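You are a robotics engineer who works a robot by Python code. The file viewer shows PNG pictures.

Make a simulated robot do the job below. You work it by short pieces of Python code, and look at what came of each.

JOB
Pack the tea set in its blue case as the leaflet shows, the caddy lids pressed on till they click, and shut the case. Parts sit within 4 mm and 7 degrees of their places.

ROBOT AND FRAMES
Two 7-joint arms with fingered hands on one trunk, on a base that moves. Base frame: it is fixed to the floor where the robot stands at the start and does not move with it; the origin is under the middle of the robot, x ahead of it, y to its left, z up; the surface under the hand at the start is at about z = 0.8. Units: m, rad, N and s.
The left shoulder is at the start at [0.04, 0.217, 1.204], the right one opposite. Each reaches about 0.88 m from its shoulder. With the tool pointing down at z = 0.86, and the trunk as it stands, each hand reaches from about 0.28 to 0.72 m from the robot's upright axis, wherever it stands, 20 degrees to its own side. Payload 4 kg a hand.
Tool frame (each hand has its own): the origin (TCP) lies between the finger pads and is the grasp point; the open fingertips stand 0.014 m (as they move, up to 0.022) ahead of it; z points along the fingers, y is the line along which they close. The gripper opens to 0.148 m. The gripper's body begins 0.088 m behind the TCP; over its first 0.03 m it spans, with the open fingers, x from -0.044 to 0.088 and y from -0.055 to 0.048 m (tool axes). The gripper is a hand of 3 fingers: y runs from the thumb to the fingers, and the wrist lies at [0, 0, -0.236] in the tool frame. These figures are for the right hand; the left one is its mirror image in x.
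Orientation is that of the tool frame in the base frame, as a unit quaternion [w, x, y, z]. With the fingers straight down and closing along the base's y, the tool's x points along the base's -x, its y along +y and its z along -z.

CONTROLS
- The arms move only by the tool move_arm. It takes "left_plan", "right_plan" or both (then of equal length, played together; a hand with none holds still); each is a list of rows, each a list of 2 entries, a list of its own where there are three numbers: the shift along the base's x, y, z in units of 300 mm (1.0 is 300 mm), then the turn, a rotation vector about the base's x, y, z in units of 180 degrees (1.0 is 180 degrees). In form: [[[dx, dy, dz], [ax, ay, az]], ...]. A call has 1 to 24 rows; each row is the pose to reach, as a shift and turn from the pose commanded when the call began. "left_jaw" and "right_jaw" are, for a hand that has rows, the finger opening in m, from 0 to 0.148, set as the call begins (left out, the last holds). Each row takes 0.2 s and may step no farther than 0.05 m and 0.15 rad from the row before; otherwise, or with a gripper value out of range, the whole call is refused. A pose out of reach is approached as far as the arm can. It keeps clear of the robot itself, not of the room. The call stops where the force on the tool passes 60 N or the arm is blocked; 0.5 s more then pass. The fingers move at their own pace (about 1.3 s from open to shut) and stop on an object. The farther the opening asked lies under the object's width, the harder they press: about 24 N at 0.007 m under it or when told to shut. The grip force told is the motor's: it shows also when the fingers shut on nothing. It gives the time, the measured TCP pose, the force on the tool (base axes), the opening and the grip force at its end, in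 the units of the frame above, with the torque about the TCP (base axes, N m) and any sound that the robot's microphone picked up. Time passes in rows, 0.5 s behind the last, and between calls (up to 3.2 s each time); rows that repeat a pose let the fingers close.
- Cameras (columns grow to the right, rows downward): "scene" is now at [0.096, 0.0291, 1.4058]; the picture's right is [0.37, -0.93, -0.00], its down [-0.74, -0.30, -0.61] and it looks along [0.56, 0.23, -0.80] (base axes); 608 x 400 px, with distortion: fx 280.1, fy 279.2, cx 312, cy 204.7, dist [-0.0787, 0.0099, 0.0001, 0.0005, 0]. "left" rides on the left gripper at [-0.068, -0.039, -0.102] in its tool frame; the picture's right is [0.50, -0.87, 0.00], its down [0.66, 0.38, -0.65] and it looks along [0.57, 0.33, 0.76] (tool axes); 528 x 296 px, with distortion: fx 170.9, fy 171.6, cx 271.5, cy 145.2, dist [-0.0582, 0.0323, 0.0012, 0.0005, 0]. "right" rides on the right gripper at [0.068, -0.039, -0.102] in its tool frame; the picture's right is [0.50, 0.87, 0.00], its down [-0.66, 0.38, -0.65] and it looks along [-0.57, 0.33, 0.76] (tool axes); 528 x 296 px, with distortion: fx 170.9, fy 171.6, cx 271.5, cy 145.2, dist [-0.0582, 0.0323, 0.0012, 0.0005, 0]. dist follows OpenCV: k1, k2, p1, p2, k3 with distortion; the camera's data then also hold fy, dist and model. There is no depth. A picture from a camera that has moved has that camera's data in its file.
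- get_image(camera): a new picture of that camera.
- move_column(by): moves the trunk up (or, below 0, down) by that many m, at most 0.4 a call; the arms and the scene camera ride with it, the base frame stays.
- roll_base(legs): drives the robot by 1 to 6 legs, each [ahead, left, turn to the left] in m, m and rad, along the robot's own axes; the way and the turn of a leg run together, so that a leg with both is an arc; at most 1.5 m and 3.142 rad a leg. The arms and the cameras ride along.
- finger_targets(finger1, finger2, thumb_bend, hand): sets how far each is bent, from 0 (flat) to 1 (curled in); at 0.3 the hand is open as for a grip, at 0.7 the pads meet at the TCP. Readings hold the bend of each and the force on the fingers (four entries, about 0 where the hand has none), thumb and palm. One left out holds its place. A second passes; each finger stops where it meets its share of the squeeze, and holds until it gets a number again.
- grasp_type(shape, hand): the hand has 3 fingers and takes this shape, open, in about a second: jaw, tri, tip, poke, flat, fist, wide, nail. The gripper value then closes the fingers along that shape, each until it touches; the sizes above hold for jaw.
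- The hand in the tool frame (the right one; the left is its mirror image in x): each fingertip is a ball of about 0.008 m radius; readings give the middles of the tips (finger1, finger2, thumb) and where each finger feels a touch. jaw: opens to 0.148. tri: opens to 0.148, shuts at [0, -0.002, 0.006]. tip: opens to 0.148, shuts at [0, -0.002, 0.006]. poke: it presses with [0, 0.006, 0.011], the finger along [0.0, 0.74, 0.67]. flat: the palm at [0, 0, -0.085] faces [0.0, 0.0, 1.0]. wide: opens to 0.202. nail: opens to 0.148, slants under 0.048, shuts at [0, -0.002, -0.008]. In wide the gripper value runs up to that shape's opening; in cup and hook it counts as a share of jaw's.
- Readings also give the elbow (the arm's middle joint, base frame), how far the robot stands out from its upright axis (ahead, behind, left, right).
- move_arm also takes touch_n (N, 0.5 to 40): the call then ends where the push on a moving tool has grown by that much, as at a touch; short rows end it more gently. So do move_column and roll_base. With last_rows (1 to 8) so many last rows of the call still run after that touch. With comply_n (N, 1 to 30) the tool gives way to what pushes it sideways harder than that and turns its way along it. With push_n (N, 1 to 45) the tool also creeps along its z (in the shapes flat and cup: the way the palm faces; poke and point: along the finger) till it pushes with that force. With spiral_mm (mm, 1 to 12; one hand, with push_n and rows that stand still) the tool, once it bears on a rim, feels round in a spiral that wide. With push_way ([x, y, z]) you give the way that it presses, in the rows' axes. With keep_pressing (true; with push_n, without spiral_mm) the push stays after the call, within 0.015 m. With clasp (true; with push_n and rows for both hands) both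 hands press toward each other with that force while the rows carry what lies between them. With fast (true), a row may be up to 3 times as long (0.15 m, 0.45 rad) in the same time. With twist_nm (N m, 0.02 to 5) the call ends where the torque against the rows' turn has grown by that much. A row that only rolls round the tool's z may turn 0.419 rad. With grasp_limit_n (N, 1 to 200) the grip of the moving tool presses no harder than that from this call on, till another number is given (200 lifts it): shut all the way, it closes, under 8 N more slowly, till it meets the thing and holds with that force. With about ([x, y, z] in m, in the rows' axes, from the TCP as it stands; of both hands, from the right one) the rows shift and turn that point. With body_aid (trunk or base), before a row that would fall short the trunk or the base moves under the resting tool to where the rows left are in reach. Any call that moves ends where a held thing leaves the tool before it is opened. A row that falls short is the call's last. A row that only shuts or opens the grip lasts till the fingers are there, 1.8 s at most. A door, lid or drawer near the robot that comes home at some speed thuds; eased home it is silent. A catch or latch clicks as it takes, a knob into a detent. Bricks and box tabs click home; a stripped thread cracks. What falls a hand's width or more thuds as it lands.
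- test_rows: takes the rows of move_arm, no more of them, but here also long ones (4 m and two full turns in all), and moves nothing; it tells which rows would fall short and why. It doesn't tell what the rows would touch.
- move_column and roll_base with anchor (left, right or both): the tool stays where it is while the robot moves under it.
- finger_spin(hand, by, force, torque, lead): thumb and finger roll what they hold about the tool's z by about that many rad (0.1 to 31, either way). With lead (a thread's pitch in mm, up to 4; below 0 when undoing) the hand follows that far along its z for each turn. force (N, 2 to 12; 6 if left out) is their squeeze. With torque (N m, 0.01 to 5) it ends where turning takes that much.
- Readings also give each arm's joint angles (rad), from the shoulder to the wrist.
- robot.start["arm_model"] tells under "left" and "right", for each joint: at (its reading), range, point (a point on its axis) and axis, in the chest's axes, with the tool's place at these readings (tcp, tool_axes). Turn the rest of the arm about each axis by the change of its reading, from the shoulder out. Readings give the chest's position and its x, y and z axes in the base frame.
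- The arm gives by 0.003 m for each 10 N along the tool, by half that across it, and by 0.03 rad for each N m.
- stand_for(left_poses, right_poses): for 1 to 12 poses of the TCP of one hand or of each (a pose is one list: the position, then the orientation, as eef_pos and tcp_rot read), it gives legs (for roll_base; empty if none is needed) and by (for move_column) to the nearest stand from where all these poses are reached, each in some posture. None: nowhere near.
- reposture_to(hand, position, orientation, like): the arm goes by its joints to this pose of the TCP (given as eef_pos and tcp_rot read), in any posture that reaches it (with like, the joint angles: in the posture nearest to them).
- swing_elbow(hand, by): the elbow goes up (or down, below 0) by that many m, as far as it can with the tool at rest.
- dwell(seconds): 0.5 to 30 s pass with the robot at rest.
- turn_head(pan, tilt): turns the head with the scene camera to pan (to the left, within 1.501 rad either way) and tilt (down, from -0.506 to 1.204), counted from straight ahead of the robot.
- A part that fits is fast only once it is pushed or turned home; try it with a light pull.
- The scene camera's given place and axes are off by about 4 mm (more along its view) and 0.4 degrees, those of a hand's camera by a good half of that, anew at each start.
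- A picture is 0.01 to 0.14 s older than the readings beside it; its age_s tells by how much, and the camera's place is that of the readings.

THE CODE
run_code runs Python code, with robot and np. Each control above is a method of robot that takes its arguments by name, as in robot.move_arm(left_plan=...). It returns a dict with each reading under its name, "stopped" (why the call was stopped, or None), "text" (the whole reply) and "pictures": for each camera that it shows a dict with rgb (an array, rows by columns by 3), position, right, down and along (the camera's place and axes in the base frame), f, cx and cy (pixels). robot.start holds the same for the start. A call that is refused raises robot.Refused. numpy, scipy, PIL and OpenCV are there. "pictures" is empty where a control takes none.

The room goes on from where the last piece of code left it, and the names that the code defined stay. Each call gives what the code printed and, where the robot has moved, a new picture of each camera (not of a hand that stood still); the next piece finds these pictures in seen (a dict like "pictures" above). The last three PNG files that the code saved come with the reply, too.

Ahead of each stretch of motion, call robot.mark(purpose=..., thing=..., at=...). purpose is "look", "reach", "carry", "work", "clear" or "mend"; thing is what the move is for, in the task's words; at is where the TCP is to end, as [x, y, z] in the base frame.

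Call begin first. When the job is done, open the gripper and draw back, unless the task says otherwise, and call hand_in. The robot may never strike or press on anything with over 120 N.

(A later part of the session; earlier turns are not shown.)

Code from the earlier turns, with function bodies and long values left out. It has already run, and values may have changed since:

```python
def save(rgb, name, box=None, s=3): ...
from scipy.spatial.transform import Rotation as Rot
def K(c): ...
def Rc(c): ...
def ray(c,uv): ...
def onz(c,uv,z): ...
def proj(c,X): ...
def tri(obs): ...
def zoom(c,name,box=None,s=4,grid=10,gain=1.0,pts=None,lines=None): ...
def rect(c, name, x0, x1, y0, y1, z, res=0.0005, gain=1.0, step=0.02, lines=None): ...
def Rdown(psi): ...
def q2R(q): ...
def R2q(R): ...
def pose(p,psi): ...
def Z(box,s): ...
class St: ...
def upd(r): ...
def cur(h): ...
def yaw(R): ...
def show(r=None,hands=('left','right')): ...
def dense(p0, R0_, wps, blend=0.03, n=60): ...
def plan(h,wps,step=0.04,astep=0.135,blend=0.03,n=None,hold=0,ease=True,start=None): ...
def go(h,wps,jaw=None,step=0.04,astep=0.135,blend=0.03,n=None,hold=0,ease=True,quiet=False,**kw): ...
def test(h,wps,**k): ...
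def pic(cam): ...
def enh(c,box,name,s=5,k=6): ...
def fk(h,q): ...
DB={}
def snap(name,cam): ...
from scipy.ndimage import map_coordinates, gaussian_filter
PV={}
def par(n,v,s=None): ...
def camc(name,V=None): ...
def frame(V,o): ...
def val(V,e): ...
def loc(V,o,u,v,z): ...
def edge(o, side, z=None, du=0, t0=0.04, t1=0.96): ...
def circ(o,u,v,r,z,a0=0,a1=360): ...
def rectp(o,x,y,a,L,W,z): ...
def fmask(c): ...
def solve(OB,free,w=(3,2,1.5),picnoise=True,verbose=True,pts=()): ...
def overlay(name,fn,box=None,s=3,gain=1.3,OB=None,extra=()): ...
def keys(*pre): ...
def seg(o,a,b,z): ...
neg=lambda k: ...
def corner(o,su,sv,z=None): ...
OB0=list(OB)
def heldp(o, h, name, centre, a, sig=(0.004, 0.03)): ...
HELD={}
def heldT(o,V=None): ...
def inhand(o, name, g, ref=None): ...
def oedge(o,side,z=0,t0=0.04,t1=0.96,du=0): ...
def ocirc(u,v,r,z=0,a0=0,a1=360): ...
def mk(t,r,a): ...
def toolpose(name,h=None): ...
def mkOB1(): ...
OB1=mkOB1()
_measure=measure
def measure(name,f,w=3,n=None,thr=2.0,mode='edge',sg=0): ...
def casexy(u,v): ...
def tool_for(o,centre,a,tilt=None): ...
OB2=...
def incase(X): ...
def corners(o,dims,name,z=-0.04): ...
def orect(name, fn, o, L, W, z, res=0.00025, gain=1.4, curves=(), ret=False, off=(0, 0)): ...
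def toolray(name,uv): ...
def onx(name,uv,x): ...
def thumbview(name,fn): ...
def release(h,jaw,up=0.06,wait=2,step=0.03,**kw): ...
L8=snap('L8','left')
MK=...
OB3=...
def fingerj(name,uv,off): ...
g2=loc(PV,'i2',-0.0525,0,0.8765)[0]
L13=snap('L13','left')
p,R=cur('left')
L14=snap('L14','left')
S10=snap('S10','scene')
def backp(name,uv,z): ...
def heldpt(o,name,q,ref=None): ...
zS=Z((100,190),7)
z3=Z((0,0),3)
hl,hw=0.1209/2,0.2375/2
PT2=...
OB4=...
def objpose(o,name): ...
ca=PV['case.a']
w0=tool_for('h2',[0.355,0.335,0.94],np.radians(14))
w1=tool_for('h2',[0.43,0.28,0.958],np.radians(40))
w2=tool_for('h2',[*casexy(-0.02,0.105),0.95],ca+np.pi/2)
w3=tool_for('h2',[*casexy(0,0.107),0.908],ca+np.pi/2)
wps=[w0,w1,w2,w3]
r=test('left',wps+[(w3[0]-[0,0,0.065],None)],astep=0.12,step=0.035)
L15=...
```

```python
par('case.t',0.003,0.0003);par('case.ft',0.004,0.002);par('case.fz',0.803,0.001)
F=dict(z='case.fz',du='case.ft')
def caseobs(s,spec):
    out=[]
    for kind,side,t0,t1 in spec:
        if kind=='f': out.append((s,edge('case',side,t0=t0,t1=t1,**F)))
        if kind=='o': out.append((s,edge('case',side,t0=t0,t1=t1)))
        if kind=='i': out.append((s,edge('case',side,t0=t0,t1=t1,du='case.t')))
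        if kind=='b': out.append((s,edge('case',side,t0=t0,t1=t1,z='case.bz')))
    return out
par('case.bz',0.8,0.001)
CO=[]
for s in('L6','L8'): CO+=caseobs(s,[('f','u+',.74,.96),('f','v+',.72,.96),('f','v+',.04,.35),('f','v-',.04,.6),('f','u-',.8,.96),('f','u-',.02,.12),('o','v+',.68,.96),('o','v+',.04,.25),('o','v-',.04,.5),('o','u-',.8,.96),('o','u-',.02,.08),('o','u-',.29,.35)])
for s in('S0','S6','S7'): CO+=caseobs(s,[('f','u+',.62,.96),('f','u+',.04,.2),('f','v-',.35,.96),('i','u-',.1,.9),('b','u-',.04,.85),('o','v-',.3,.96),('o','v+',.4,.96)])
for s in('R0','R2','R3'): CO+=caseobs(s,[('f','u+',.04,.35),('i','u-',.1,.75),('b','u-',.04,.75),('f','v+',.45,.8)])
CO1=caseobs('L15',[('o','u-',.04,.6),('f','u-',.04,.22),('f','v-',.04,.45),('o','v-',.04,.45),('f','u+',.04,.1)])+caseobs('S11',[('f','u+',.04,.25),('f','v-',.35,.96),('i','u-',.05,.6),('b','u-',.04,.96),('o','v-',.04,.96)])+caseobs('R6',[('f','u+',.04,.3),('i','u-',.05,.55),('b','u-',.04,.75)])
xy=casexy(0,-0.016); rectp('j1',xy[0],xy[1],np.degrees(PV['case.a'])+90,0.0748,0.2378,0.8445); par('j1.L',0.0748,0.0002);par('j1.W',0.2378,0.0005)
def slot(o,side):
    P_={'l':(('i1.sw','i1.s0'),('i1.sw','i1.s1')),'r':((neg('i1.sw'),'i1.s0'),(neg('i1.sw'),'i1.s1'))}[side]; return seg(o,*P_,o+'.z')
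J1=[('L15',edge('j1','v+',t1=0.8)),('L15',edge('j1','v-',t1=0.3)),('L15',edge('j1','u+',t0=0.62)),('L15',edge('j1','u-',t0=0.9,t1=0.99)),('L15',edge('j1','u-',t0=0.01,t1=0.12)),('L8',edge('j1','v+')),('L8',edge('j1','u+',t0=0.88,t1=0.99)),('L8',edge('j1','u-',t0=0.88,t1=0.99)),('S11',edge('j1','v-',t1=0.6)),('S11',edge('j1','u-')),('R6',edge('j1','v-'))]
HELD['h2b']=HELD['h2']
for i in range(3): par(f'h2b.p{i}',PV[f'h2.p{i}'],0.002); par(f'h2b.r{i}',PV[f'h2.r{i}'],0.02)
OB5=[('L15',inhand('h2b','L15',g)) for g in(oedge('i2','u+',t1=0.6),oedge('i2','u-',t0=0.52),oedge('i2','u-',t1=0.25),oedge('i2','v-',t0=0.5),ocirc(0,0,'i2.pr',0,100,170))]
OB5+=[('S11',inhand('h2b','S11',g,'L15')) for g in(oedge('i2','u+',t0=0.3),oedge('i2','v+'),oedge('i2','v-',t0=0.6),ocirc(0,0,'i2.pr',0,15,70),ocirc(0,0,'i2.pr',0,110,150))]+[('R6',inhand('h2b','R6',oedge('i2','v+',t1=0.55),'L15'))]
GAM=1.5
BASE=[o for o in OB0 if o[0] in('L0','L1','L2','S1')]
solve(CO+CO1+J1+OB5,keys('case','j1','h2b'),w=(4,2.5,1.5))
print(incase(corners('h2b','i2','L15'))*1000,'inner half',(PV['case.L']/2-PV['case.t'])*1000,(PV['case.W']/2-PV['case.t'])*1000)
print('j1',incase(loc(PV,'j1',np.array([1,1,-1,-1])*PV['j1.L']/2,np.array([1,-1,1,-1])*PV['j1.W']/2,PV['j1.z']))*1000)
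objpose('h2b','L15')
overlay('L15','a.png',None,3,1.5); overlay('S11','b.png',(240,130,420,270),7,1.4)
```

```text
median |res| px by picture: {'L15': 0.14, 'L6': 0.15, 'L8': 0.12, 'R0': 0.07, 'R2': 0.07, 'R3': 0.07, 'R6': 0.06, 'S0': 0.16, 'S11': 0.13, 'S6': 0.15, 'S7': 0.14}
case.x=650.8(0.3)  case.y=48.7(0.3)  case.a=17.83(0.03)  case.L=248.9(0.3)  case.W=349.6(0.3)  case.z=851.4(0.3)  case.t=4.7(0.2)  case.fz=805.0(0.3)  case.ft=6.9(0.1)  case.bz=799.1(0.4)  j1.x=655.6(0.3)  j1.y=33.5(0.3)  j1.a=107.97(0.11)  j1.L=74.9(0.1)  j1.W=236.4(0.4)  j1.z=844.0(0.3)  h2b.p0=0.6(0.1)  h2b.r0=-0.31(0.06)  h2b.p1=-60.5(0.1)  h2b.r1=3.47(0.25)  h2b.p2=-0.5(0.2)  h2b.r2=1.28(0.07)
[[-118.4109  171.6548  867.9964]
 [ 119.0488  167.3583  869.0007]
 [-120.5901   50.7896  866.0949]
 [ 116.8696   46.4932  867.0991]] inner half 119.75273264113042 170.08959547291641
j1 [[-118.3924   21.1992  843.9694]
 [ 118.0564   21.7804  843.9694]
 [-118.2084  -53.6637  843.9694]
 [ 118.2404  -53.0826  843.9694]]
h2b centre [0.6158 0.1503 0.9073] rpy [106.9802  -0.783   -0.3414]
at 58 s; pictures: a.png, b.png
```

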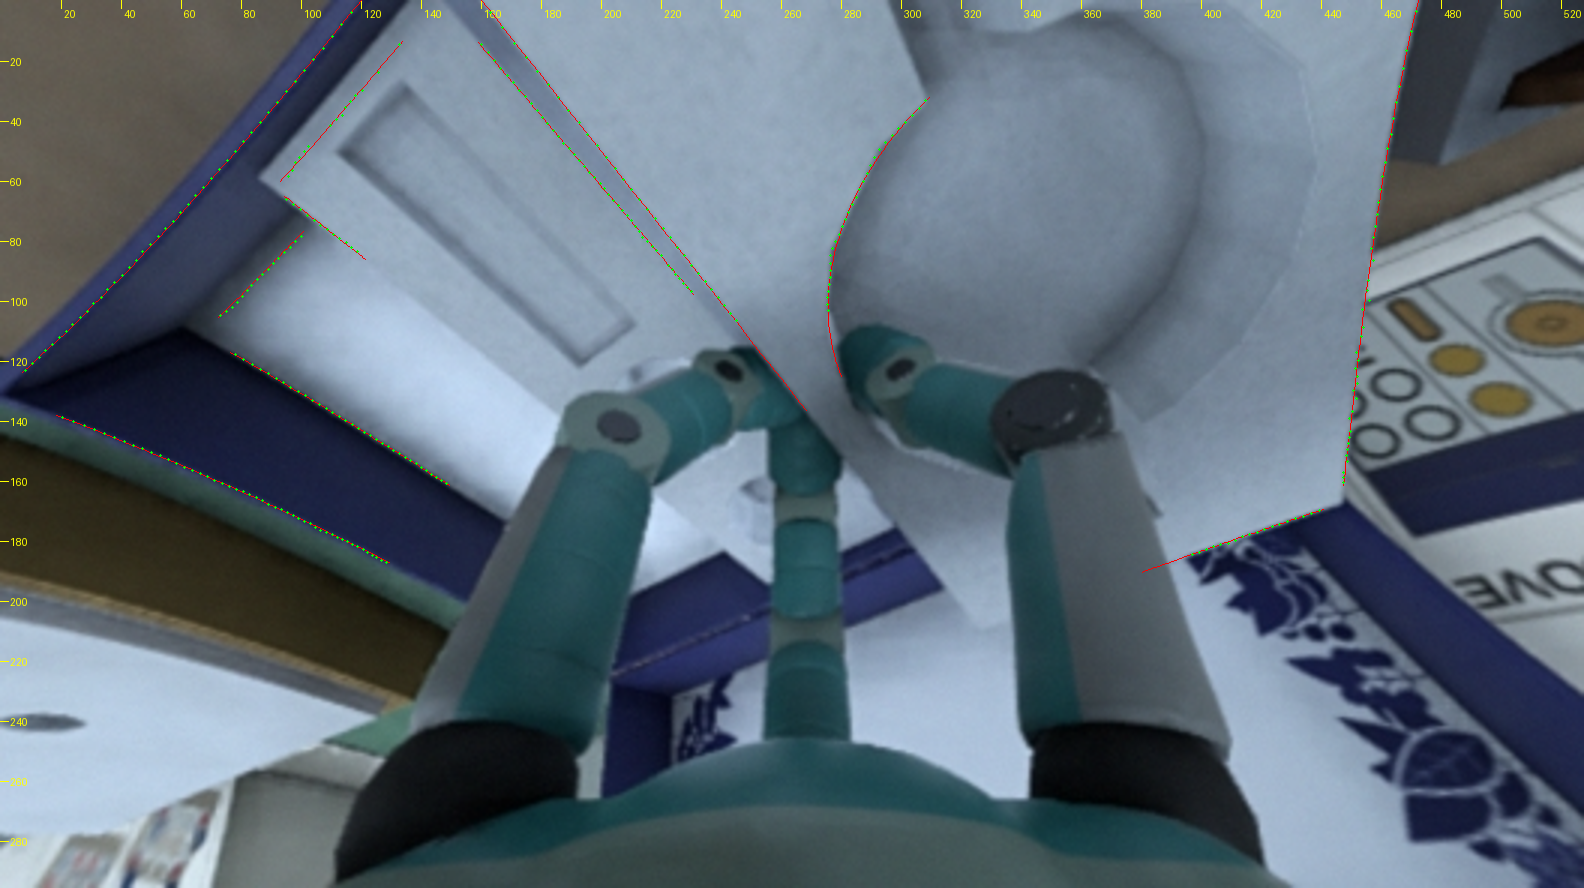

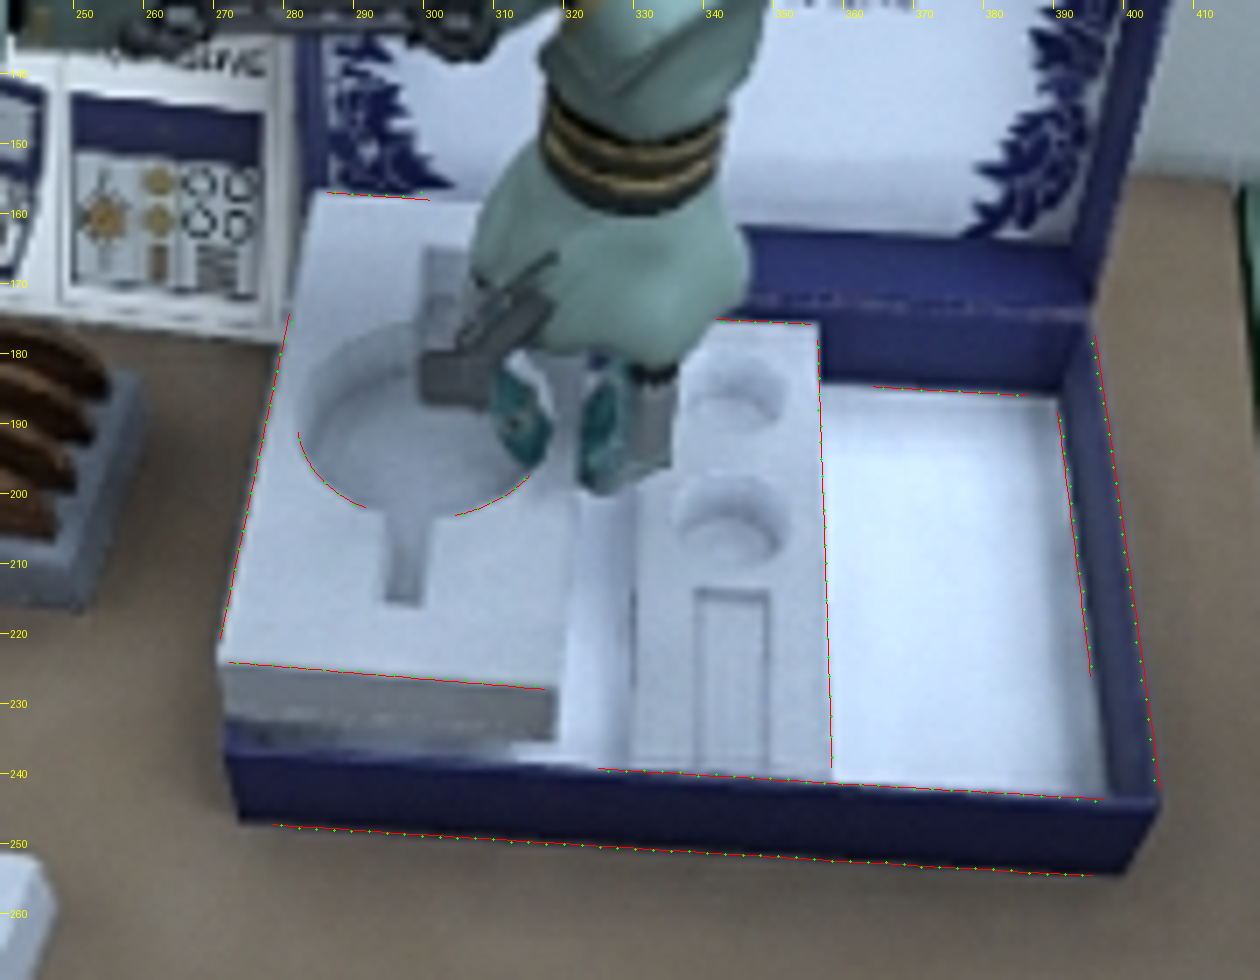

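```python
zoom(L15,'a.png',(0,0,160,150),8,10,2.2); zoom(L8,'b.png',(200,90,380,215),8,10,2.0); zoom(L15,'c.png',(195,160,340,250),9,10,2.0)
```

```text
at 58 s; pictures: a.png, b.png, c.png
```

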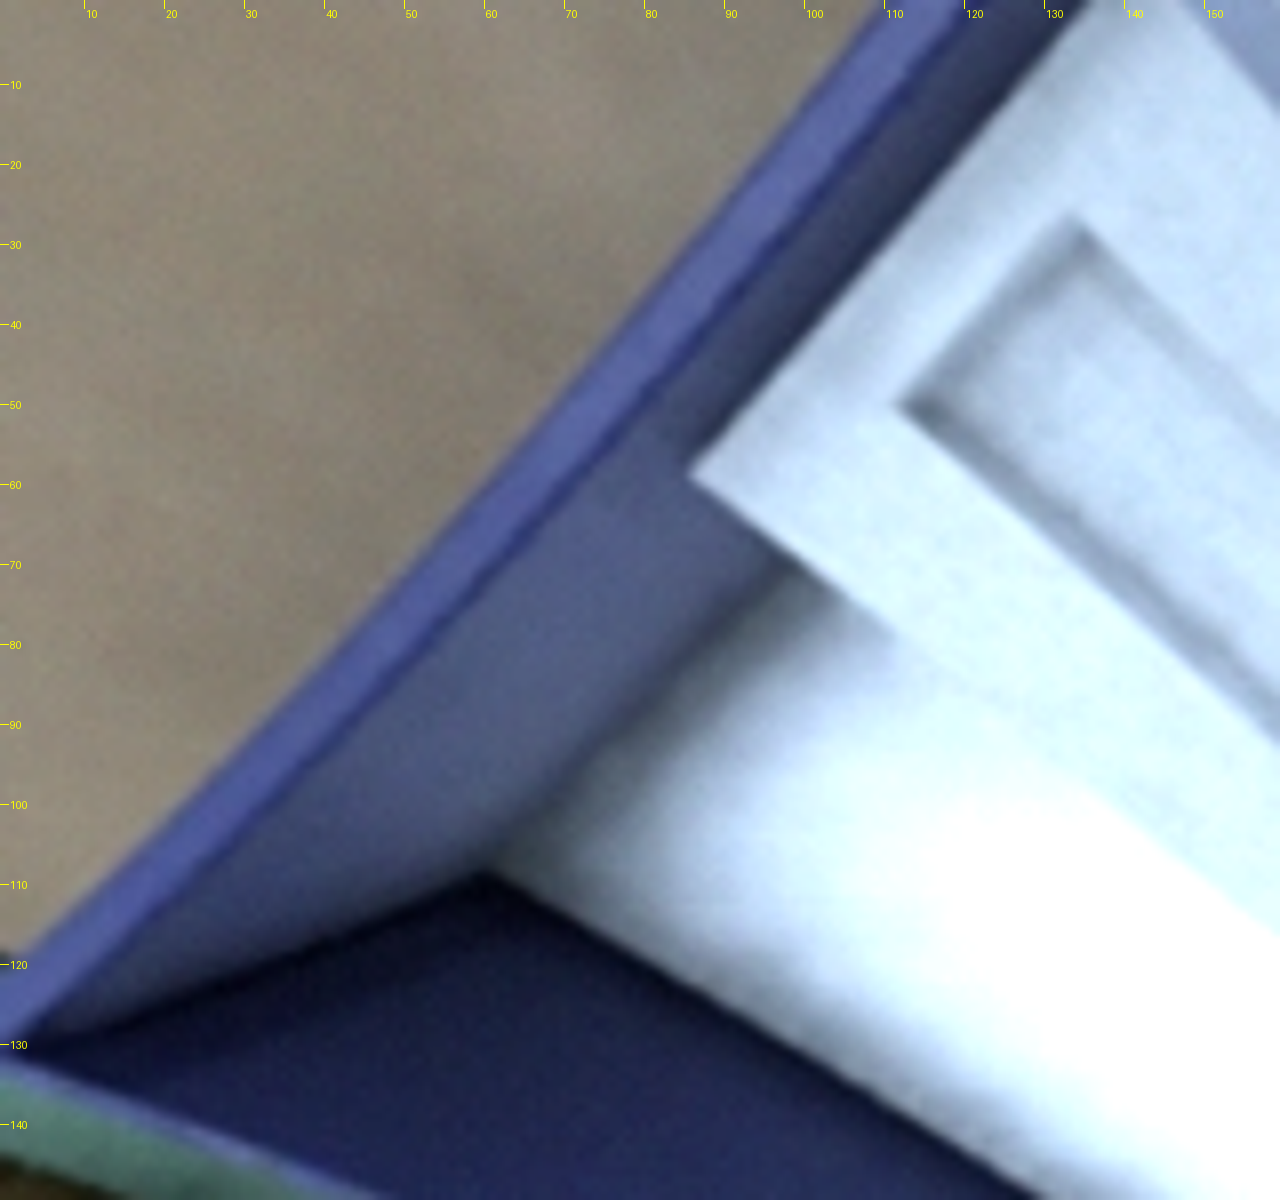

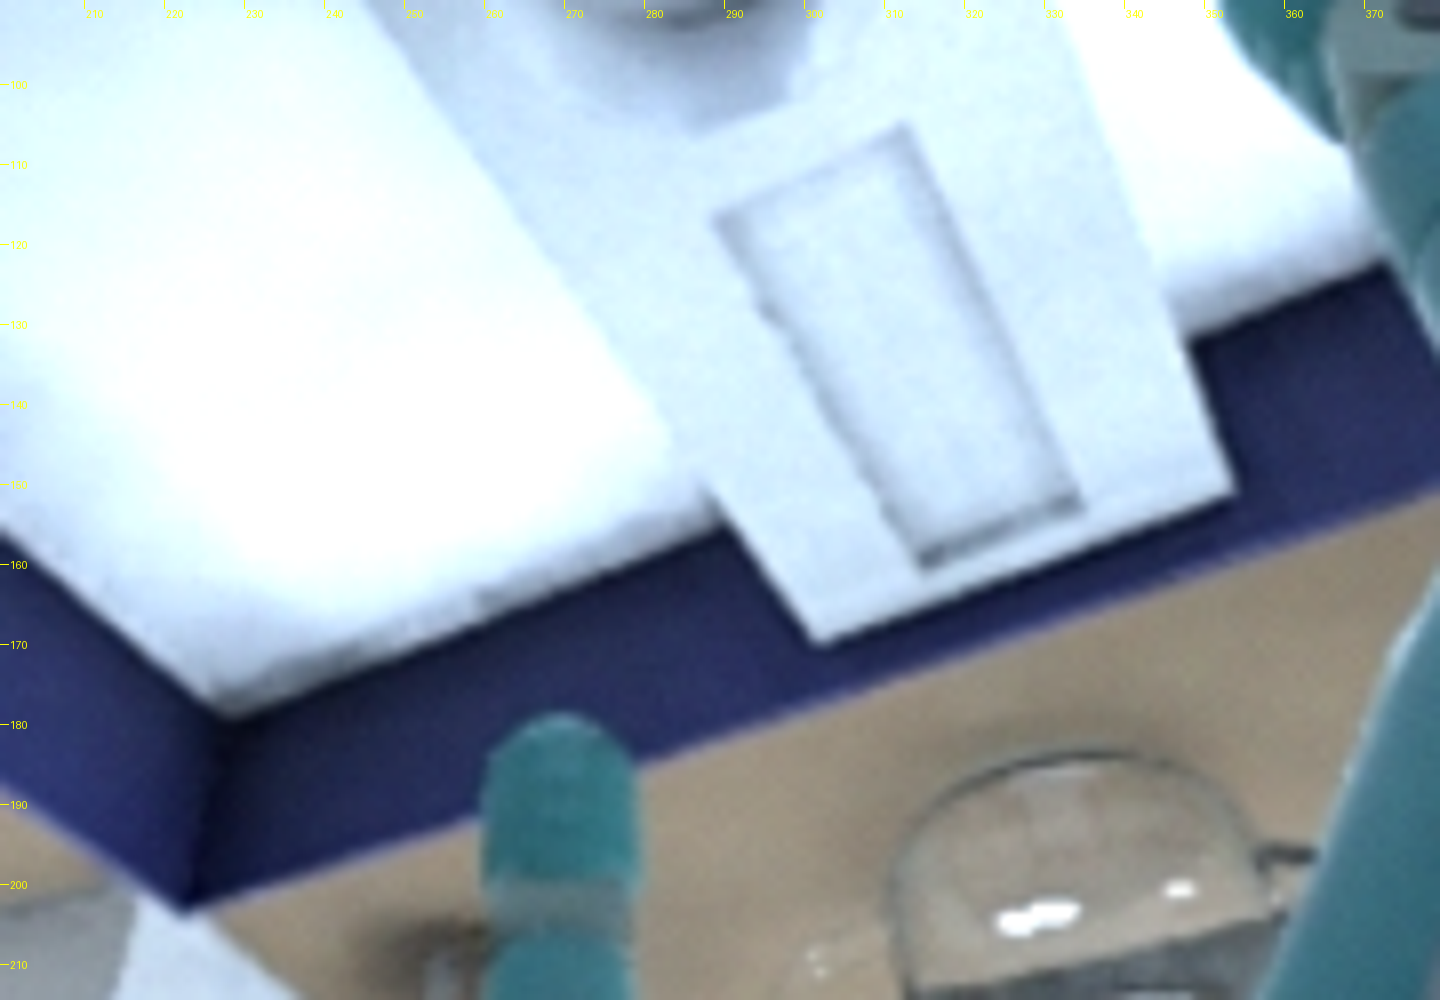

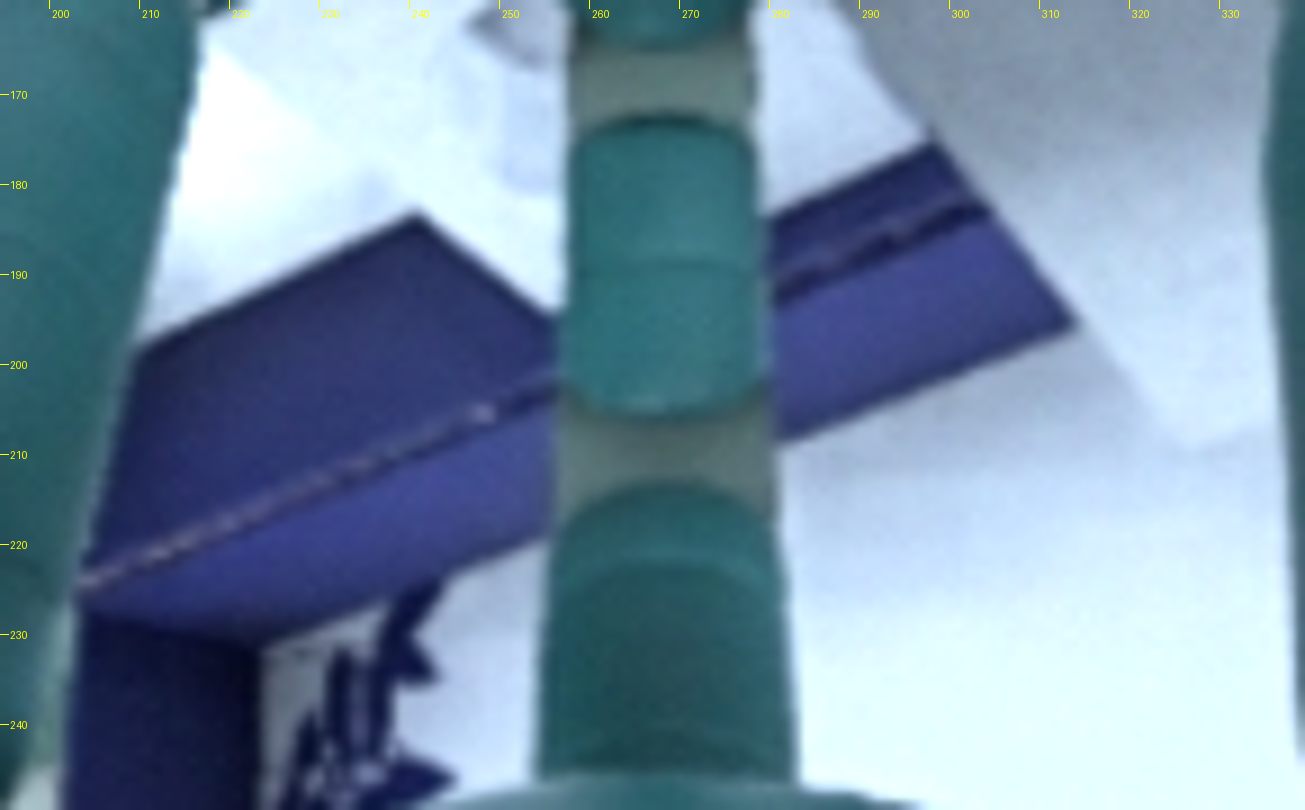

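```python
def measure(name,f,w=3,n=None,thr=2.0,mode='edge',sg=0,gam=None):
    D=DB[name];g=gam or GAM;G=D.setdefault('_G',{})
    if g not in G: G[g]=gaussian_filter((np.asarray(D['rgb']).astype(float)/110.+0.02)**g*110/g,(0.5,0.5,0))
    D['_g']=G[g]; return _measure(name,f,w,n,thr*0.6,mode,sg)
def caseobs(s,spec):
    out=[]
    for kind,side,t0,t1 in spec:
        if kind=='f': out.append((s,edge('case',side,t0=t0,t1=t1,**F),dict(gam=0.5)))
        if kind=='o': out.append((s,edge('case',side,t0=t0,t1=t1),dict(gam=1.0)))
        if kind=='i': out.append((s,edge('case',side,t0=t0,t1=t1,du='case.t')))
        if kind=='b': out.append((s,edge('case',side,t0=t0,t1=t1,z='case.bz'),dict(gam=0.7)))
    return out
CO=[]
for s in('L6','L8'): CO+=caseobs(s,[('f','u+',.74,.96),('f','v+',.72,.96),('f','v+',.04,.35),('f','v-',.04,.6),('f','u-',.8,.96),('f','u-',.02,.12),('o','v+',.68,.96),('o','v+',.04,.25),('o','v-',.04,.5),('o','u-',.8,.96),('o','u-',.02,.08),('o','u-',.29,.35)])
for s in('S0','S6','S7'): CO+=caseobs(s,[('f','u+',.62,.96),('f','u+',.04,.2),('f','v-',.35,.96),('i','u-',.1,.9),('b','u-',.04,.85),('o','v-',.3,.96),('o','v+',.4,.96)])
for s in('R0','R2','R3'): CO+=caseobs(s,[('f','u+',.04,.35),('i','u-',.1,.75),('b','u-',.04,.75),('f','v+',.45,.8)])
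CO1=caseobs('L15',[('o','u-',.04,.6),('f','v-',.04,.45),('o','v-',.04,.45),('f','u+',.04,.2)])+caseobs('S11',[('f','u+',.04,.25),('f','v-',.35,.96),('i','u-',.05,.6),('b','u-',.04,.96),('o','v-',.04,.96)])+caseobs('R6',[('f','u+',.04,.3),('i','u-',.05,.55),('b','u-',.04,.75)])
def wpt(o,u,v,z): return lambda V:loc(V,o,val(V,u),val(V,v),val(V,z))
def ccorner(su,sv,du,z): return lambda V:loc(V,'case',su*(V['case.L']/2-val(V,du)),sv*(V['case.W']/2-val(V,du)),val(V,z))
za=Z((0,0),8);zb=Z((200,90),8)
PT3=[('L15',corner('j1',-1,1),np.array(za(686,474)),0.25),('L15',ccorner(-1,-1,'case.ft','case.fz'),np.array(za(484,868)),0.4),('L15',ccorner(-1,-1,'case.t','case.z'),np.array(za(8,1051)),0.6),
 ('L8',corner('j1',-1,1),np.array(zb(1240,493)),0.3),('L8',corner('j1',1,1),np.array(zb(817,648)),0.3),('L8',ccorner(-1,1,'case.ft','case.fz'),np.array(zb(228,724)),0.4),('L8',ccorner(-1,1,0,'case.z'),np.array(zb(184,920)),0.5)]
def linept(name,f,uv,s):
    # a picked pixel that lies somewhere on curve f
    c=camc(name);t=np.linspace(0,1,400);k=t[np.argmin(np.linalg.norm(proj(c,f(PV,t))-uv,axis=1))];return (name,lambda V:f(V,np.array([k])),np.array(uv),s)
par('case.t',0.003,0.0003);par('case.ft',0.003,0.0007);par('case.L',0.246,0.003);par('case.W',0.347,0.003);par('case.z',0.854,0.002);par('j1.W',0.2378,0.0005)
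MOUNT=keys('left','right','scene')
ALL=BASE+OB3[:0]+CO+CO1+J1+OB5
solve([o for o in ALL if o[0]!='L15'],MOUNT+keys('case','j1','h2b','i1','i2','i3','tab'),w=(2,),pts=PT3,verbose=False)
solve(ALL,MOUNT+keys('case','j1','h2b','i1','i2','i3','tab'),w=(2,1.5),pts=PT3)
print(incase(corners('h2b','i2','L15'))*1000,'inner half',(PV['case.L']/2-PV['case.t'])*1000,(PV['case.W']/2-PV['case.t'])*1000)
print('j1',incase(loc(PV,'j1',np.array([1,1,-1,-1])*PV['j1.L']/2,np.array([1,-1,1,-1])*PV['j1.W']/2,PV['j1.z']))*1000)
objpose('h2b','L15'); print({k:round(PV[k]*1000,2) for k in keys('L15','L8','L6')})
overlay('L15','a.png',None,3,1.5); overlay('L8','b.png',None,3,1.5)
```

```text
median |res| px by picture: {'L0': 0.08, 'L1': 0.05, 'L15': 0.1, 'L2': 0.09, 'L6': 0.23, 'L8': 0.2, 'R0': 0.06, 'R2': 0.05, 'R3': 0.06, 'R6': 0.09, 'S0': 0.09, 'S1': 0.07, 'S11': 0.1, 'S6': 0.09, 'S7': 0.09}
left.t0=3.1(0.3)  left.r0=0.03(0.05)  left.t1=1.6(0.4)  left.r1=-0.11(0.07)  left.t2=-0.5(0.5)  left.r2=-0.01(0.08)  right.t0=1.6(1.8)  right.r0=-0.17(0.12)  right.t1=-1.1(1.2)  right.r1=0.06(0.14)  right.t2=-1.2(1.0)  right.r2=0.27(0.11)  scene.t0=0.8(1.3)  scene.r0=0.10(0.08)  scene.t1=4.8(1.1)  scene.r1=-0.36(0.10)  scene.t2=5.3(1.0)  scene.r2=-0.01(0.08)  i1.x=327.8(0.4)  i1.y=330.1(0.5)  i1.a=10.04(0.11)  i1.L=75.0(0.3)  i1.W=239.6(0.5)  i1.z=919.6(0.6)  i2.x=327.4(0.5)  i2.y=329.1(0.5)  i2.a=10.10(0.11)  i2.L=121.3(0.2)  i2.W=237.0(0.4)  i2.z=881.7(0.6)  i3.x=328.7(9.5)  i3.y=327.9(19.8)  i3.a=10.05(0.20)  i3.L=139.9(17.9)  i3.W=238.0(20.0)  i3.z=841.9(1.1)  case.x=649.5(0.3)  case.y=48.0(0.4)  case.a=17.66(0.09)  case.L=247.6(0.4)  case.W=347.8(0.4)  case.z=852.9(0.5)  tab.z=799.8(0.7)  tab.x=589.9(9.8)  tab.y=219.7(19.6)  tab.a=12.86(0.09)  tab.L=671.2(17.9)  tab.W=875.9(20.0)  i1.h1=-7.7(0.2)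  i1.h2=-77.1(0.3)  i1.hr=24.9(0.1)  i1.s0=28.0(10.0)  i1.s1=119.8(0.3)  i1.sw=14.0(10.0)  case.t=3.5(0.2)  case.fz=806.7(0.6)  i2.pr=49.4(0.2)  i2.pv=0.0(3.0)  case.ft=5.9(0.2)  case.bz=799.7(0.6)  j1.x=654.5(0.4)  j1.y=32.9(0.4)  j1.a=107.88(0.13)  j1.L=74.8(0.1)  j1.W=236.5(0.4)  j1.z=845.1(0.6)  h2b.p0=3.5(0.4)  h2b.r0=-1.18(0.19)  h2b.p1=-60.6(0.4)  h2b.r1=3.33(0.33)  h2b.p2=1.1(0.7)  h2b.r2=1.45(0.19)
[[-114.5313  169.9436  863.1674]
 [ 122.3874  167.9652  868.6159]
 [-115.5017   48.6508  861.3098]
 [ 121.4169   46.6725  866.7583]] inner half 120.31884598781772 170.39760761265475
j1 [[-118.2979   21.0257  845.128 ]
 [ 118.2242   21.9147  845.128 ]
 [-118.0165  -53.8215  845.128 ]
 [ 118.5055  -52.9325  845.128 ]]
h2b centre [0.6185 0.1513 0.9057] rpy [107.1219  -0.9134  -1.2135]
{'L6.t0': -0.14, 'L6.r0': 0.05, 'L6.t1': -0.0, 'L6.r1': -0.02, 'L6.t2': -0.42, 'L6.r2': -0.34, 'L15.t0': 0.63, 'L15.r0': -1.78, 'L15.t1': 0.05, 'L15.r1': 1.29, 'L15.t2': -0.87, 'L15.r2': -0.91, 'L8.t0': 0.01, 'L8.r0': 0.58, 'L8.t1': 0.0, 'L8.r1': -1.25, 'L8.t2': 0.31, 'L8.r2': 2.48}
at 58 s; pictures: a.png, b.png
```

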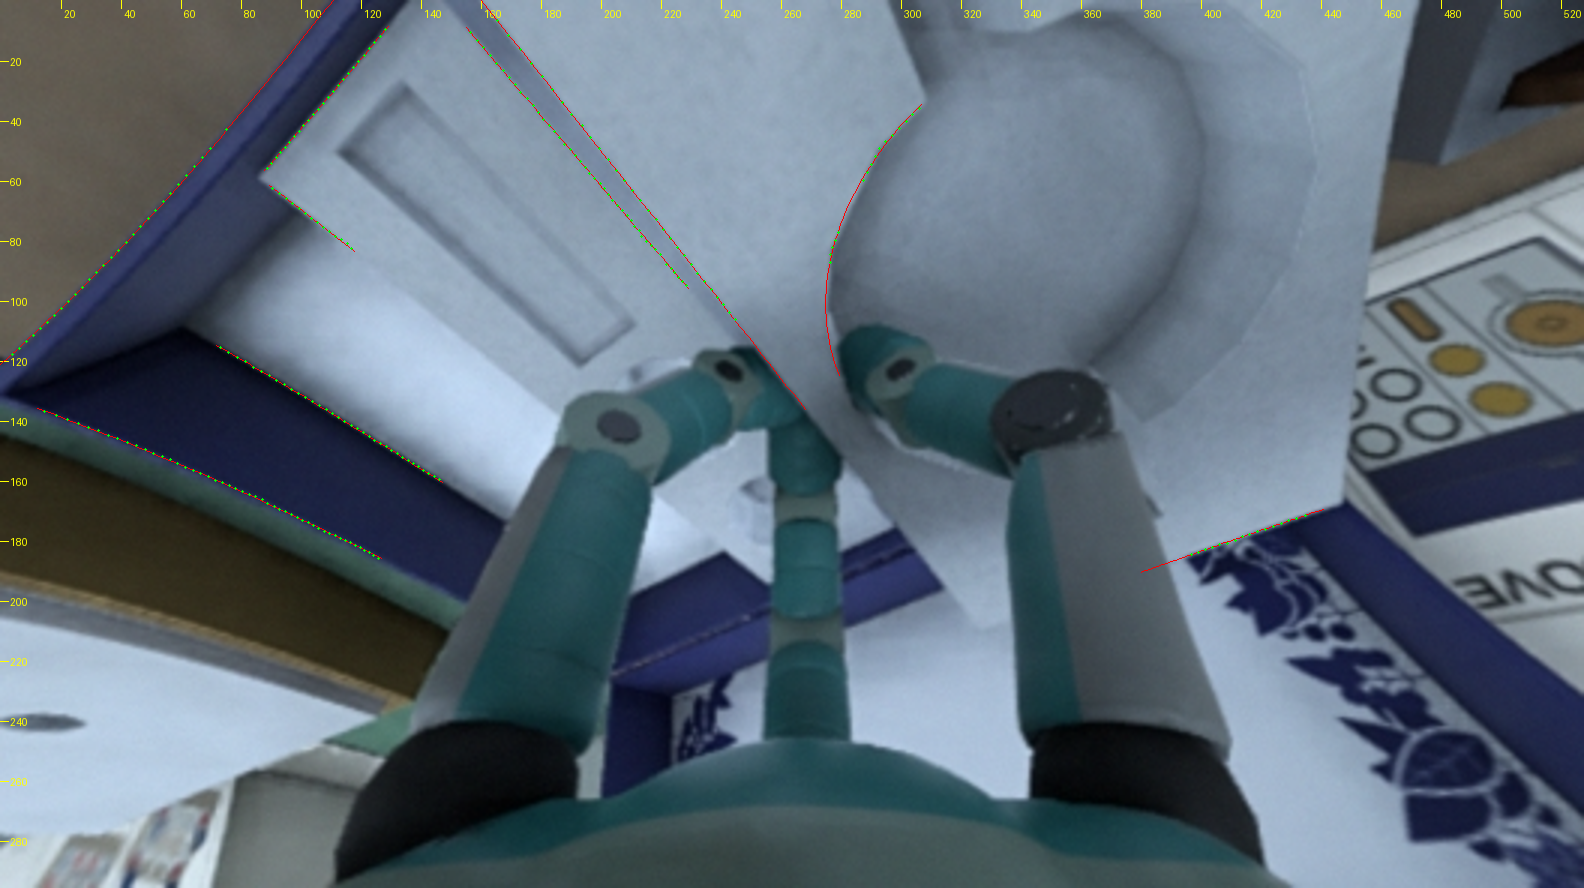

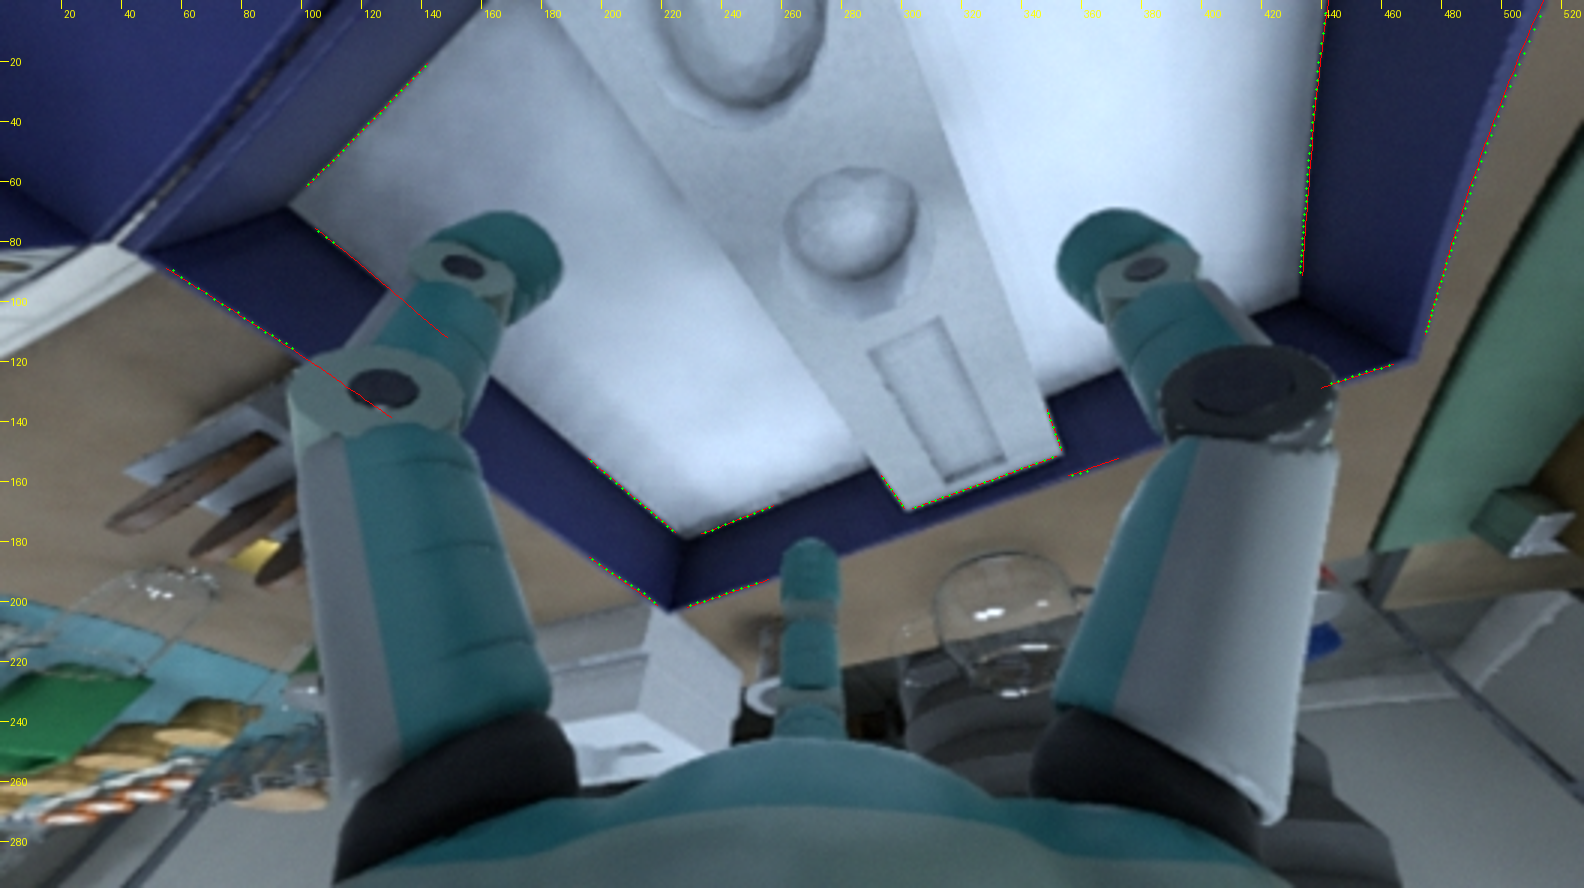

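```python
zc=Z((195,160),9);zs=Z((240,130),7)
PT4=[('L15',heldpt('h2b','L15',(hl,-hw,0)),np.array(z3(1343,501)),0.4),('L15',heldpt('h2b','L15',(-hl,-hw,0)),np.array(zc(1190,452)),0.5),
 ('S11',heldpt('h2b','S11',(hl,hw,0),'L15'),np.array(zs(218,658)),0.5),('S11',heldpt('h2b','S11',(-hl,hw,0),'L15'),np.array(zs(559,688)),0.5),('S11',heldpt('h2b','S11',(hl,-hw,0),'L15'),np.array(zs(314,193)),0.5)]
par('case.ft',0.005,0.002)
OLD=[o for o in OB0 if 'case' not in str([c.cell_contents for c in (o[1].__closure__ or [])])]
HO=[o for o in OB1 if o[0] in('L5','S6','R2')]+OB2
I23=[o for o in OB3 if o[0]=='L9']+[('S8',edge('i2','u-')),('S8',edge('i2','u+',t1=0.3)),('S8',edge('i3','u-')),('S6',edge('i2','u-')),('S6',edge('i2','v+')),('S6',edge('i3','u-')),('S6',edge('tab','u-',t0=0.62,t1=0.8)),('R2',edge('tab','u-',t0=0.2,t1=0.6)),('L12',edge('tab','u-',t0=0.55,t1=0.9))]+caseobs('S8',[('b','u-',.04,.96),('o','v-',.04,.96),('o','v+',.04,.96),('i','u-',.05,.95)])
DB['L12']['masks']=[MK['r30']]
ALL=OLD+HO+I23+CO+CO1+J1+OB5
FREE=MOUNT+keys('case','j1','h2b','h1','h1b','i1','i2','i3','tab')
import time;t0=time.time()
solve(OB5[:0]+[o for o in CO1+J1 if o[0]=='L15'],keys('h2b'),w=(1.5,),pts=PT4,verbose=False)
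solve(ALL,FREE,w=(3,2,1.5),pts=PT3+PT4);print(time.time()-t0)
print(incase(corners('h2b','i2','L15'))*1000,'inner half',(PV['case.L']/2-PV['case.t'])*1000,(PV['case.W']/2-PV['case.t'])*1000)
print('j1',incase(loc(PV,'j1',np.array([1,1,-1,-1])*PV['j1.L']/2,np.array([1,-1,1,-1])*PV['j1.W']/2,PV['j1.z']))*1000)
objpose('h2b','L15'); print({k:round(PV[k]*1000,2) for k in keys('L15','L8','S11','S7')})
overlay('L15','a.png',None,3,1.5); overlay('S11','b.png',(240,130,420,270),7,1.4)
```

```text
median |res| px by picture: {'L0': 0.09, 'L1': 0.05, 'L12': 0.06, 'L15': 0.11, 'L2': 0.08, 'L5': 0.15, 'L6': 0.15, 'L8': 0.17, 'L9': 0.13, 'R0': 0.08, 'R2': 0.09, 'R3': 0.08, 'R6': 0.08, 'S0': 0.07, 'S1': 0.05, 'S11': 0.1, 'S6': 0.08, 'S7': 0.1, 'S8': 0.09}
left.t0=2.9(0.3)  left.r0=-0.06(0.04)  left.t1=0.7(0.4)  left.r1=-0.12(0.06)  left.t2=-0.4(0.5)  left.r2=0.07(0.06)  right.t0=4.3(0.7)  right.r0=-0.03(0.07)  right.t1=0.1(0.8)  right.r1=-0.14(0.07)  right.t2=-2.7(0.8)  right.r2=0.16(0.07)  scene.t0=-4.0(0.8)  scene.r0=-0.23(0.07)  scene.t1=0.9(0.9)  scene.r1=-0.03(0.06)  scene.t2=1.3(0.8)  scene.r2=0.05(0.07)  i1.x=327.8(0.3)  i1.y=329.4(0.4)  i1.a=9.95(0.09)  i1.L=75.1(0.1)  i1.W=239.3(0.3)  i1.z=919.8(0.6)  i2.x=327.3(0.3)  i2.y=328.7(0.4)  i2.a=9.97(0.09)  i2.L=121.4(0.2)  i2.W=237.2(0.3)  i2.z=881.3(0.6)  i3.x=328.4(9.5)  i3.y=327.9(19.8)  i3.a=9.90(0.10)  i3.L=140.1(17.9)  i3.W=238.0(20.0)  i3.z=840.6(0.7)  case.x=649.3(0.3)  case.y=48.3(0.3)  case.a=17.61(0.08)  case.L=248.7(0.3)  case.W=349.8(0.4)  case.z=852.3(0.5)  tab.z=797.8(0.6)  tab.x=588.4(9.8)  tab.y=222.2(19.6)  tab.a=12.68(0.07)  tab.L=671.6(17.9)  tab.W=877.1(20.0)  i1.h1=-7.3(0.1)  i1.h2=-77.2(0.2)  i1.hr=25.0(0.0)  i1.s0=28.0(10.0)  i1.s1=119.7(0.2)  i1.sw=14.0(10.0)  h1.p0=2.1(0.3)  h1.r0=-0.06(0.07)  h1.p1=-19.1(0.2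)  h1.r1=0.17(0.19)  h1.p2=-7.1(0.6)  h1.r2=0.44(0.09)  case.t=4.0(0.2)  case.fz=805.7(0.5)  h1b.p0=2.2(0.3)  h1b.r0=-0.14(0.07)  h1b.p1=-19.6(0.2)  h1b.r1=0.82(0.21)  h1b.p2=-7.6(0.6)  h1b.r2=0.43(0.09)  i2.pr=48.9(0.2)  i2.pv=2.2(0.4)  case.ft=5.7(0.2)  case.bz=799.4(0.6)  j1.x=654.2(0.4)  j1.y=32.9(0.4)  j1.a=107.76(0.12)  j1.L=74.9(0.1)  j1.W=236.7(0.4)  j1.z=844.8(0.6)  h2b.p0=1.6(0.3)  h2b.r0=-0.63(0.08)  h2b.p1=-61.6(0.3)  h2b.r1=3.59(0.22)  h2b.p2=-0.5(0.6)  h2b.r2=1.02(0.10)
715.4615013599396
[[-116.2894  171.3189  865.9933]
 [ 120.8258  167.7245  869.1856]
 [-118.1122   49.948   864.7008]
 [ 119.003    46.3536  867.8931]] inner half 120.40500154753535 170.94704334785683
j1 [[-118.4847   21.0527  844.8422]
 [ 118.2317   21.6665  844.8422]
 [-118.2904  -53.8644  844.8422]
 [ 118.426   -53.2506  844.8422]]
h2b centre [0.6165 0.1516 0.9073] rpy [106.7094  -0.6643  -0.6501]
{'S7.t0': -0.13, 'S7.r0': 0.0, 'S7.t1': 0.06, 'S7.r1': 0.2, 'S7.t2': -0.05, 'S7.r2': -0.35, 'L15.t0': 0.64, 'L15.r0': -2.25, 'L15.t1': 0.23, 'L15.r1': 0.76, 'L15.t2': -0.48, 'L15.r2': -0.46, 'L8.t0': -0.14, 'L8.r0': 1.03, 'L8.t1': 0.27, 'L8.r1': -1.08, 'L8.t2': 1.01, 'L8.r2': 2.02, 'S11.t0': 0.02, 'S11.r0': -0.23, 'S11.t1': 0.06, 'S11.r1': -0.23, 'S11.t2': 0.17, 'S11.r2': -0.16}
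at 58 s; pictures: a.png, b.png
```

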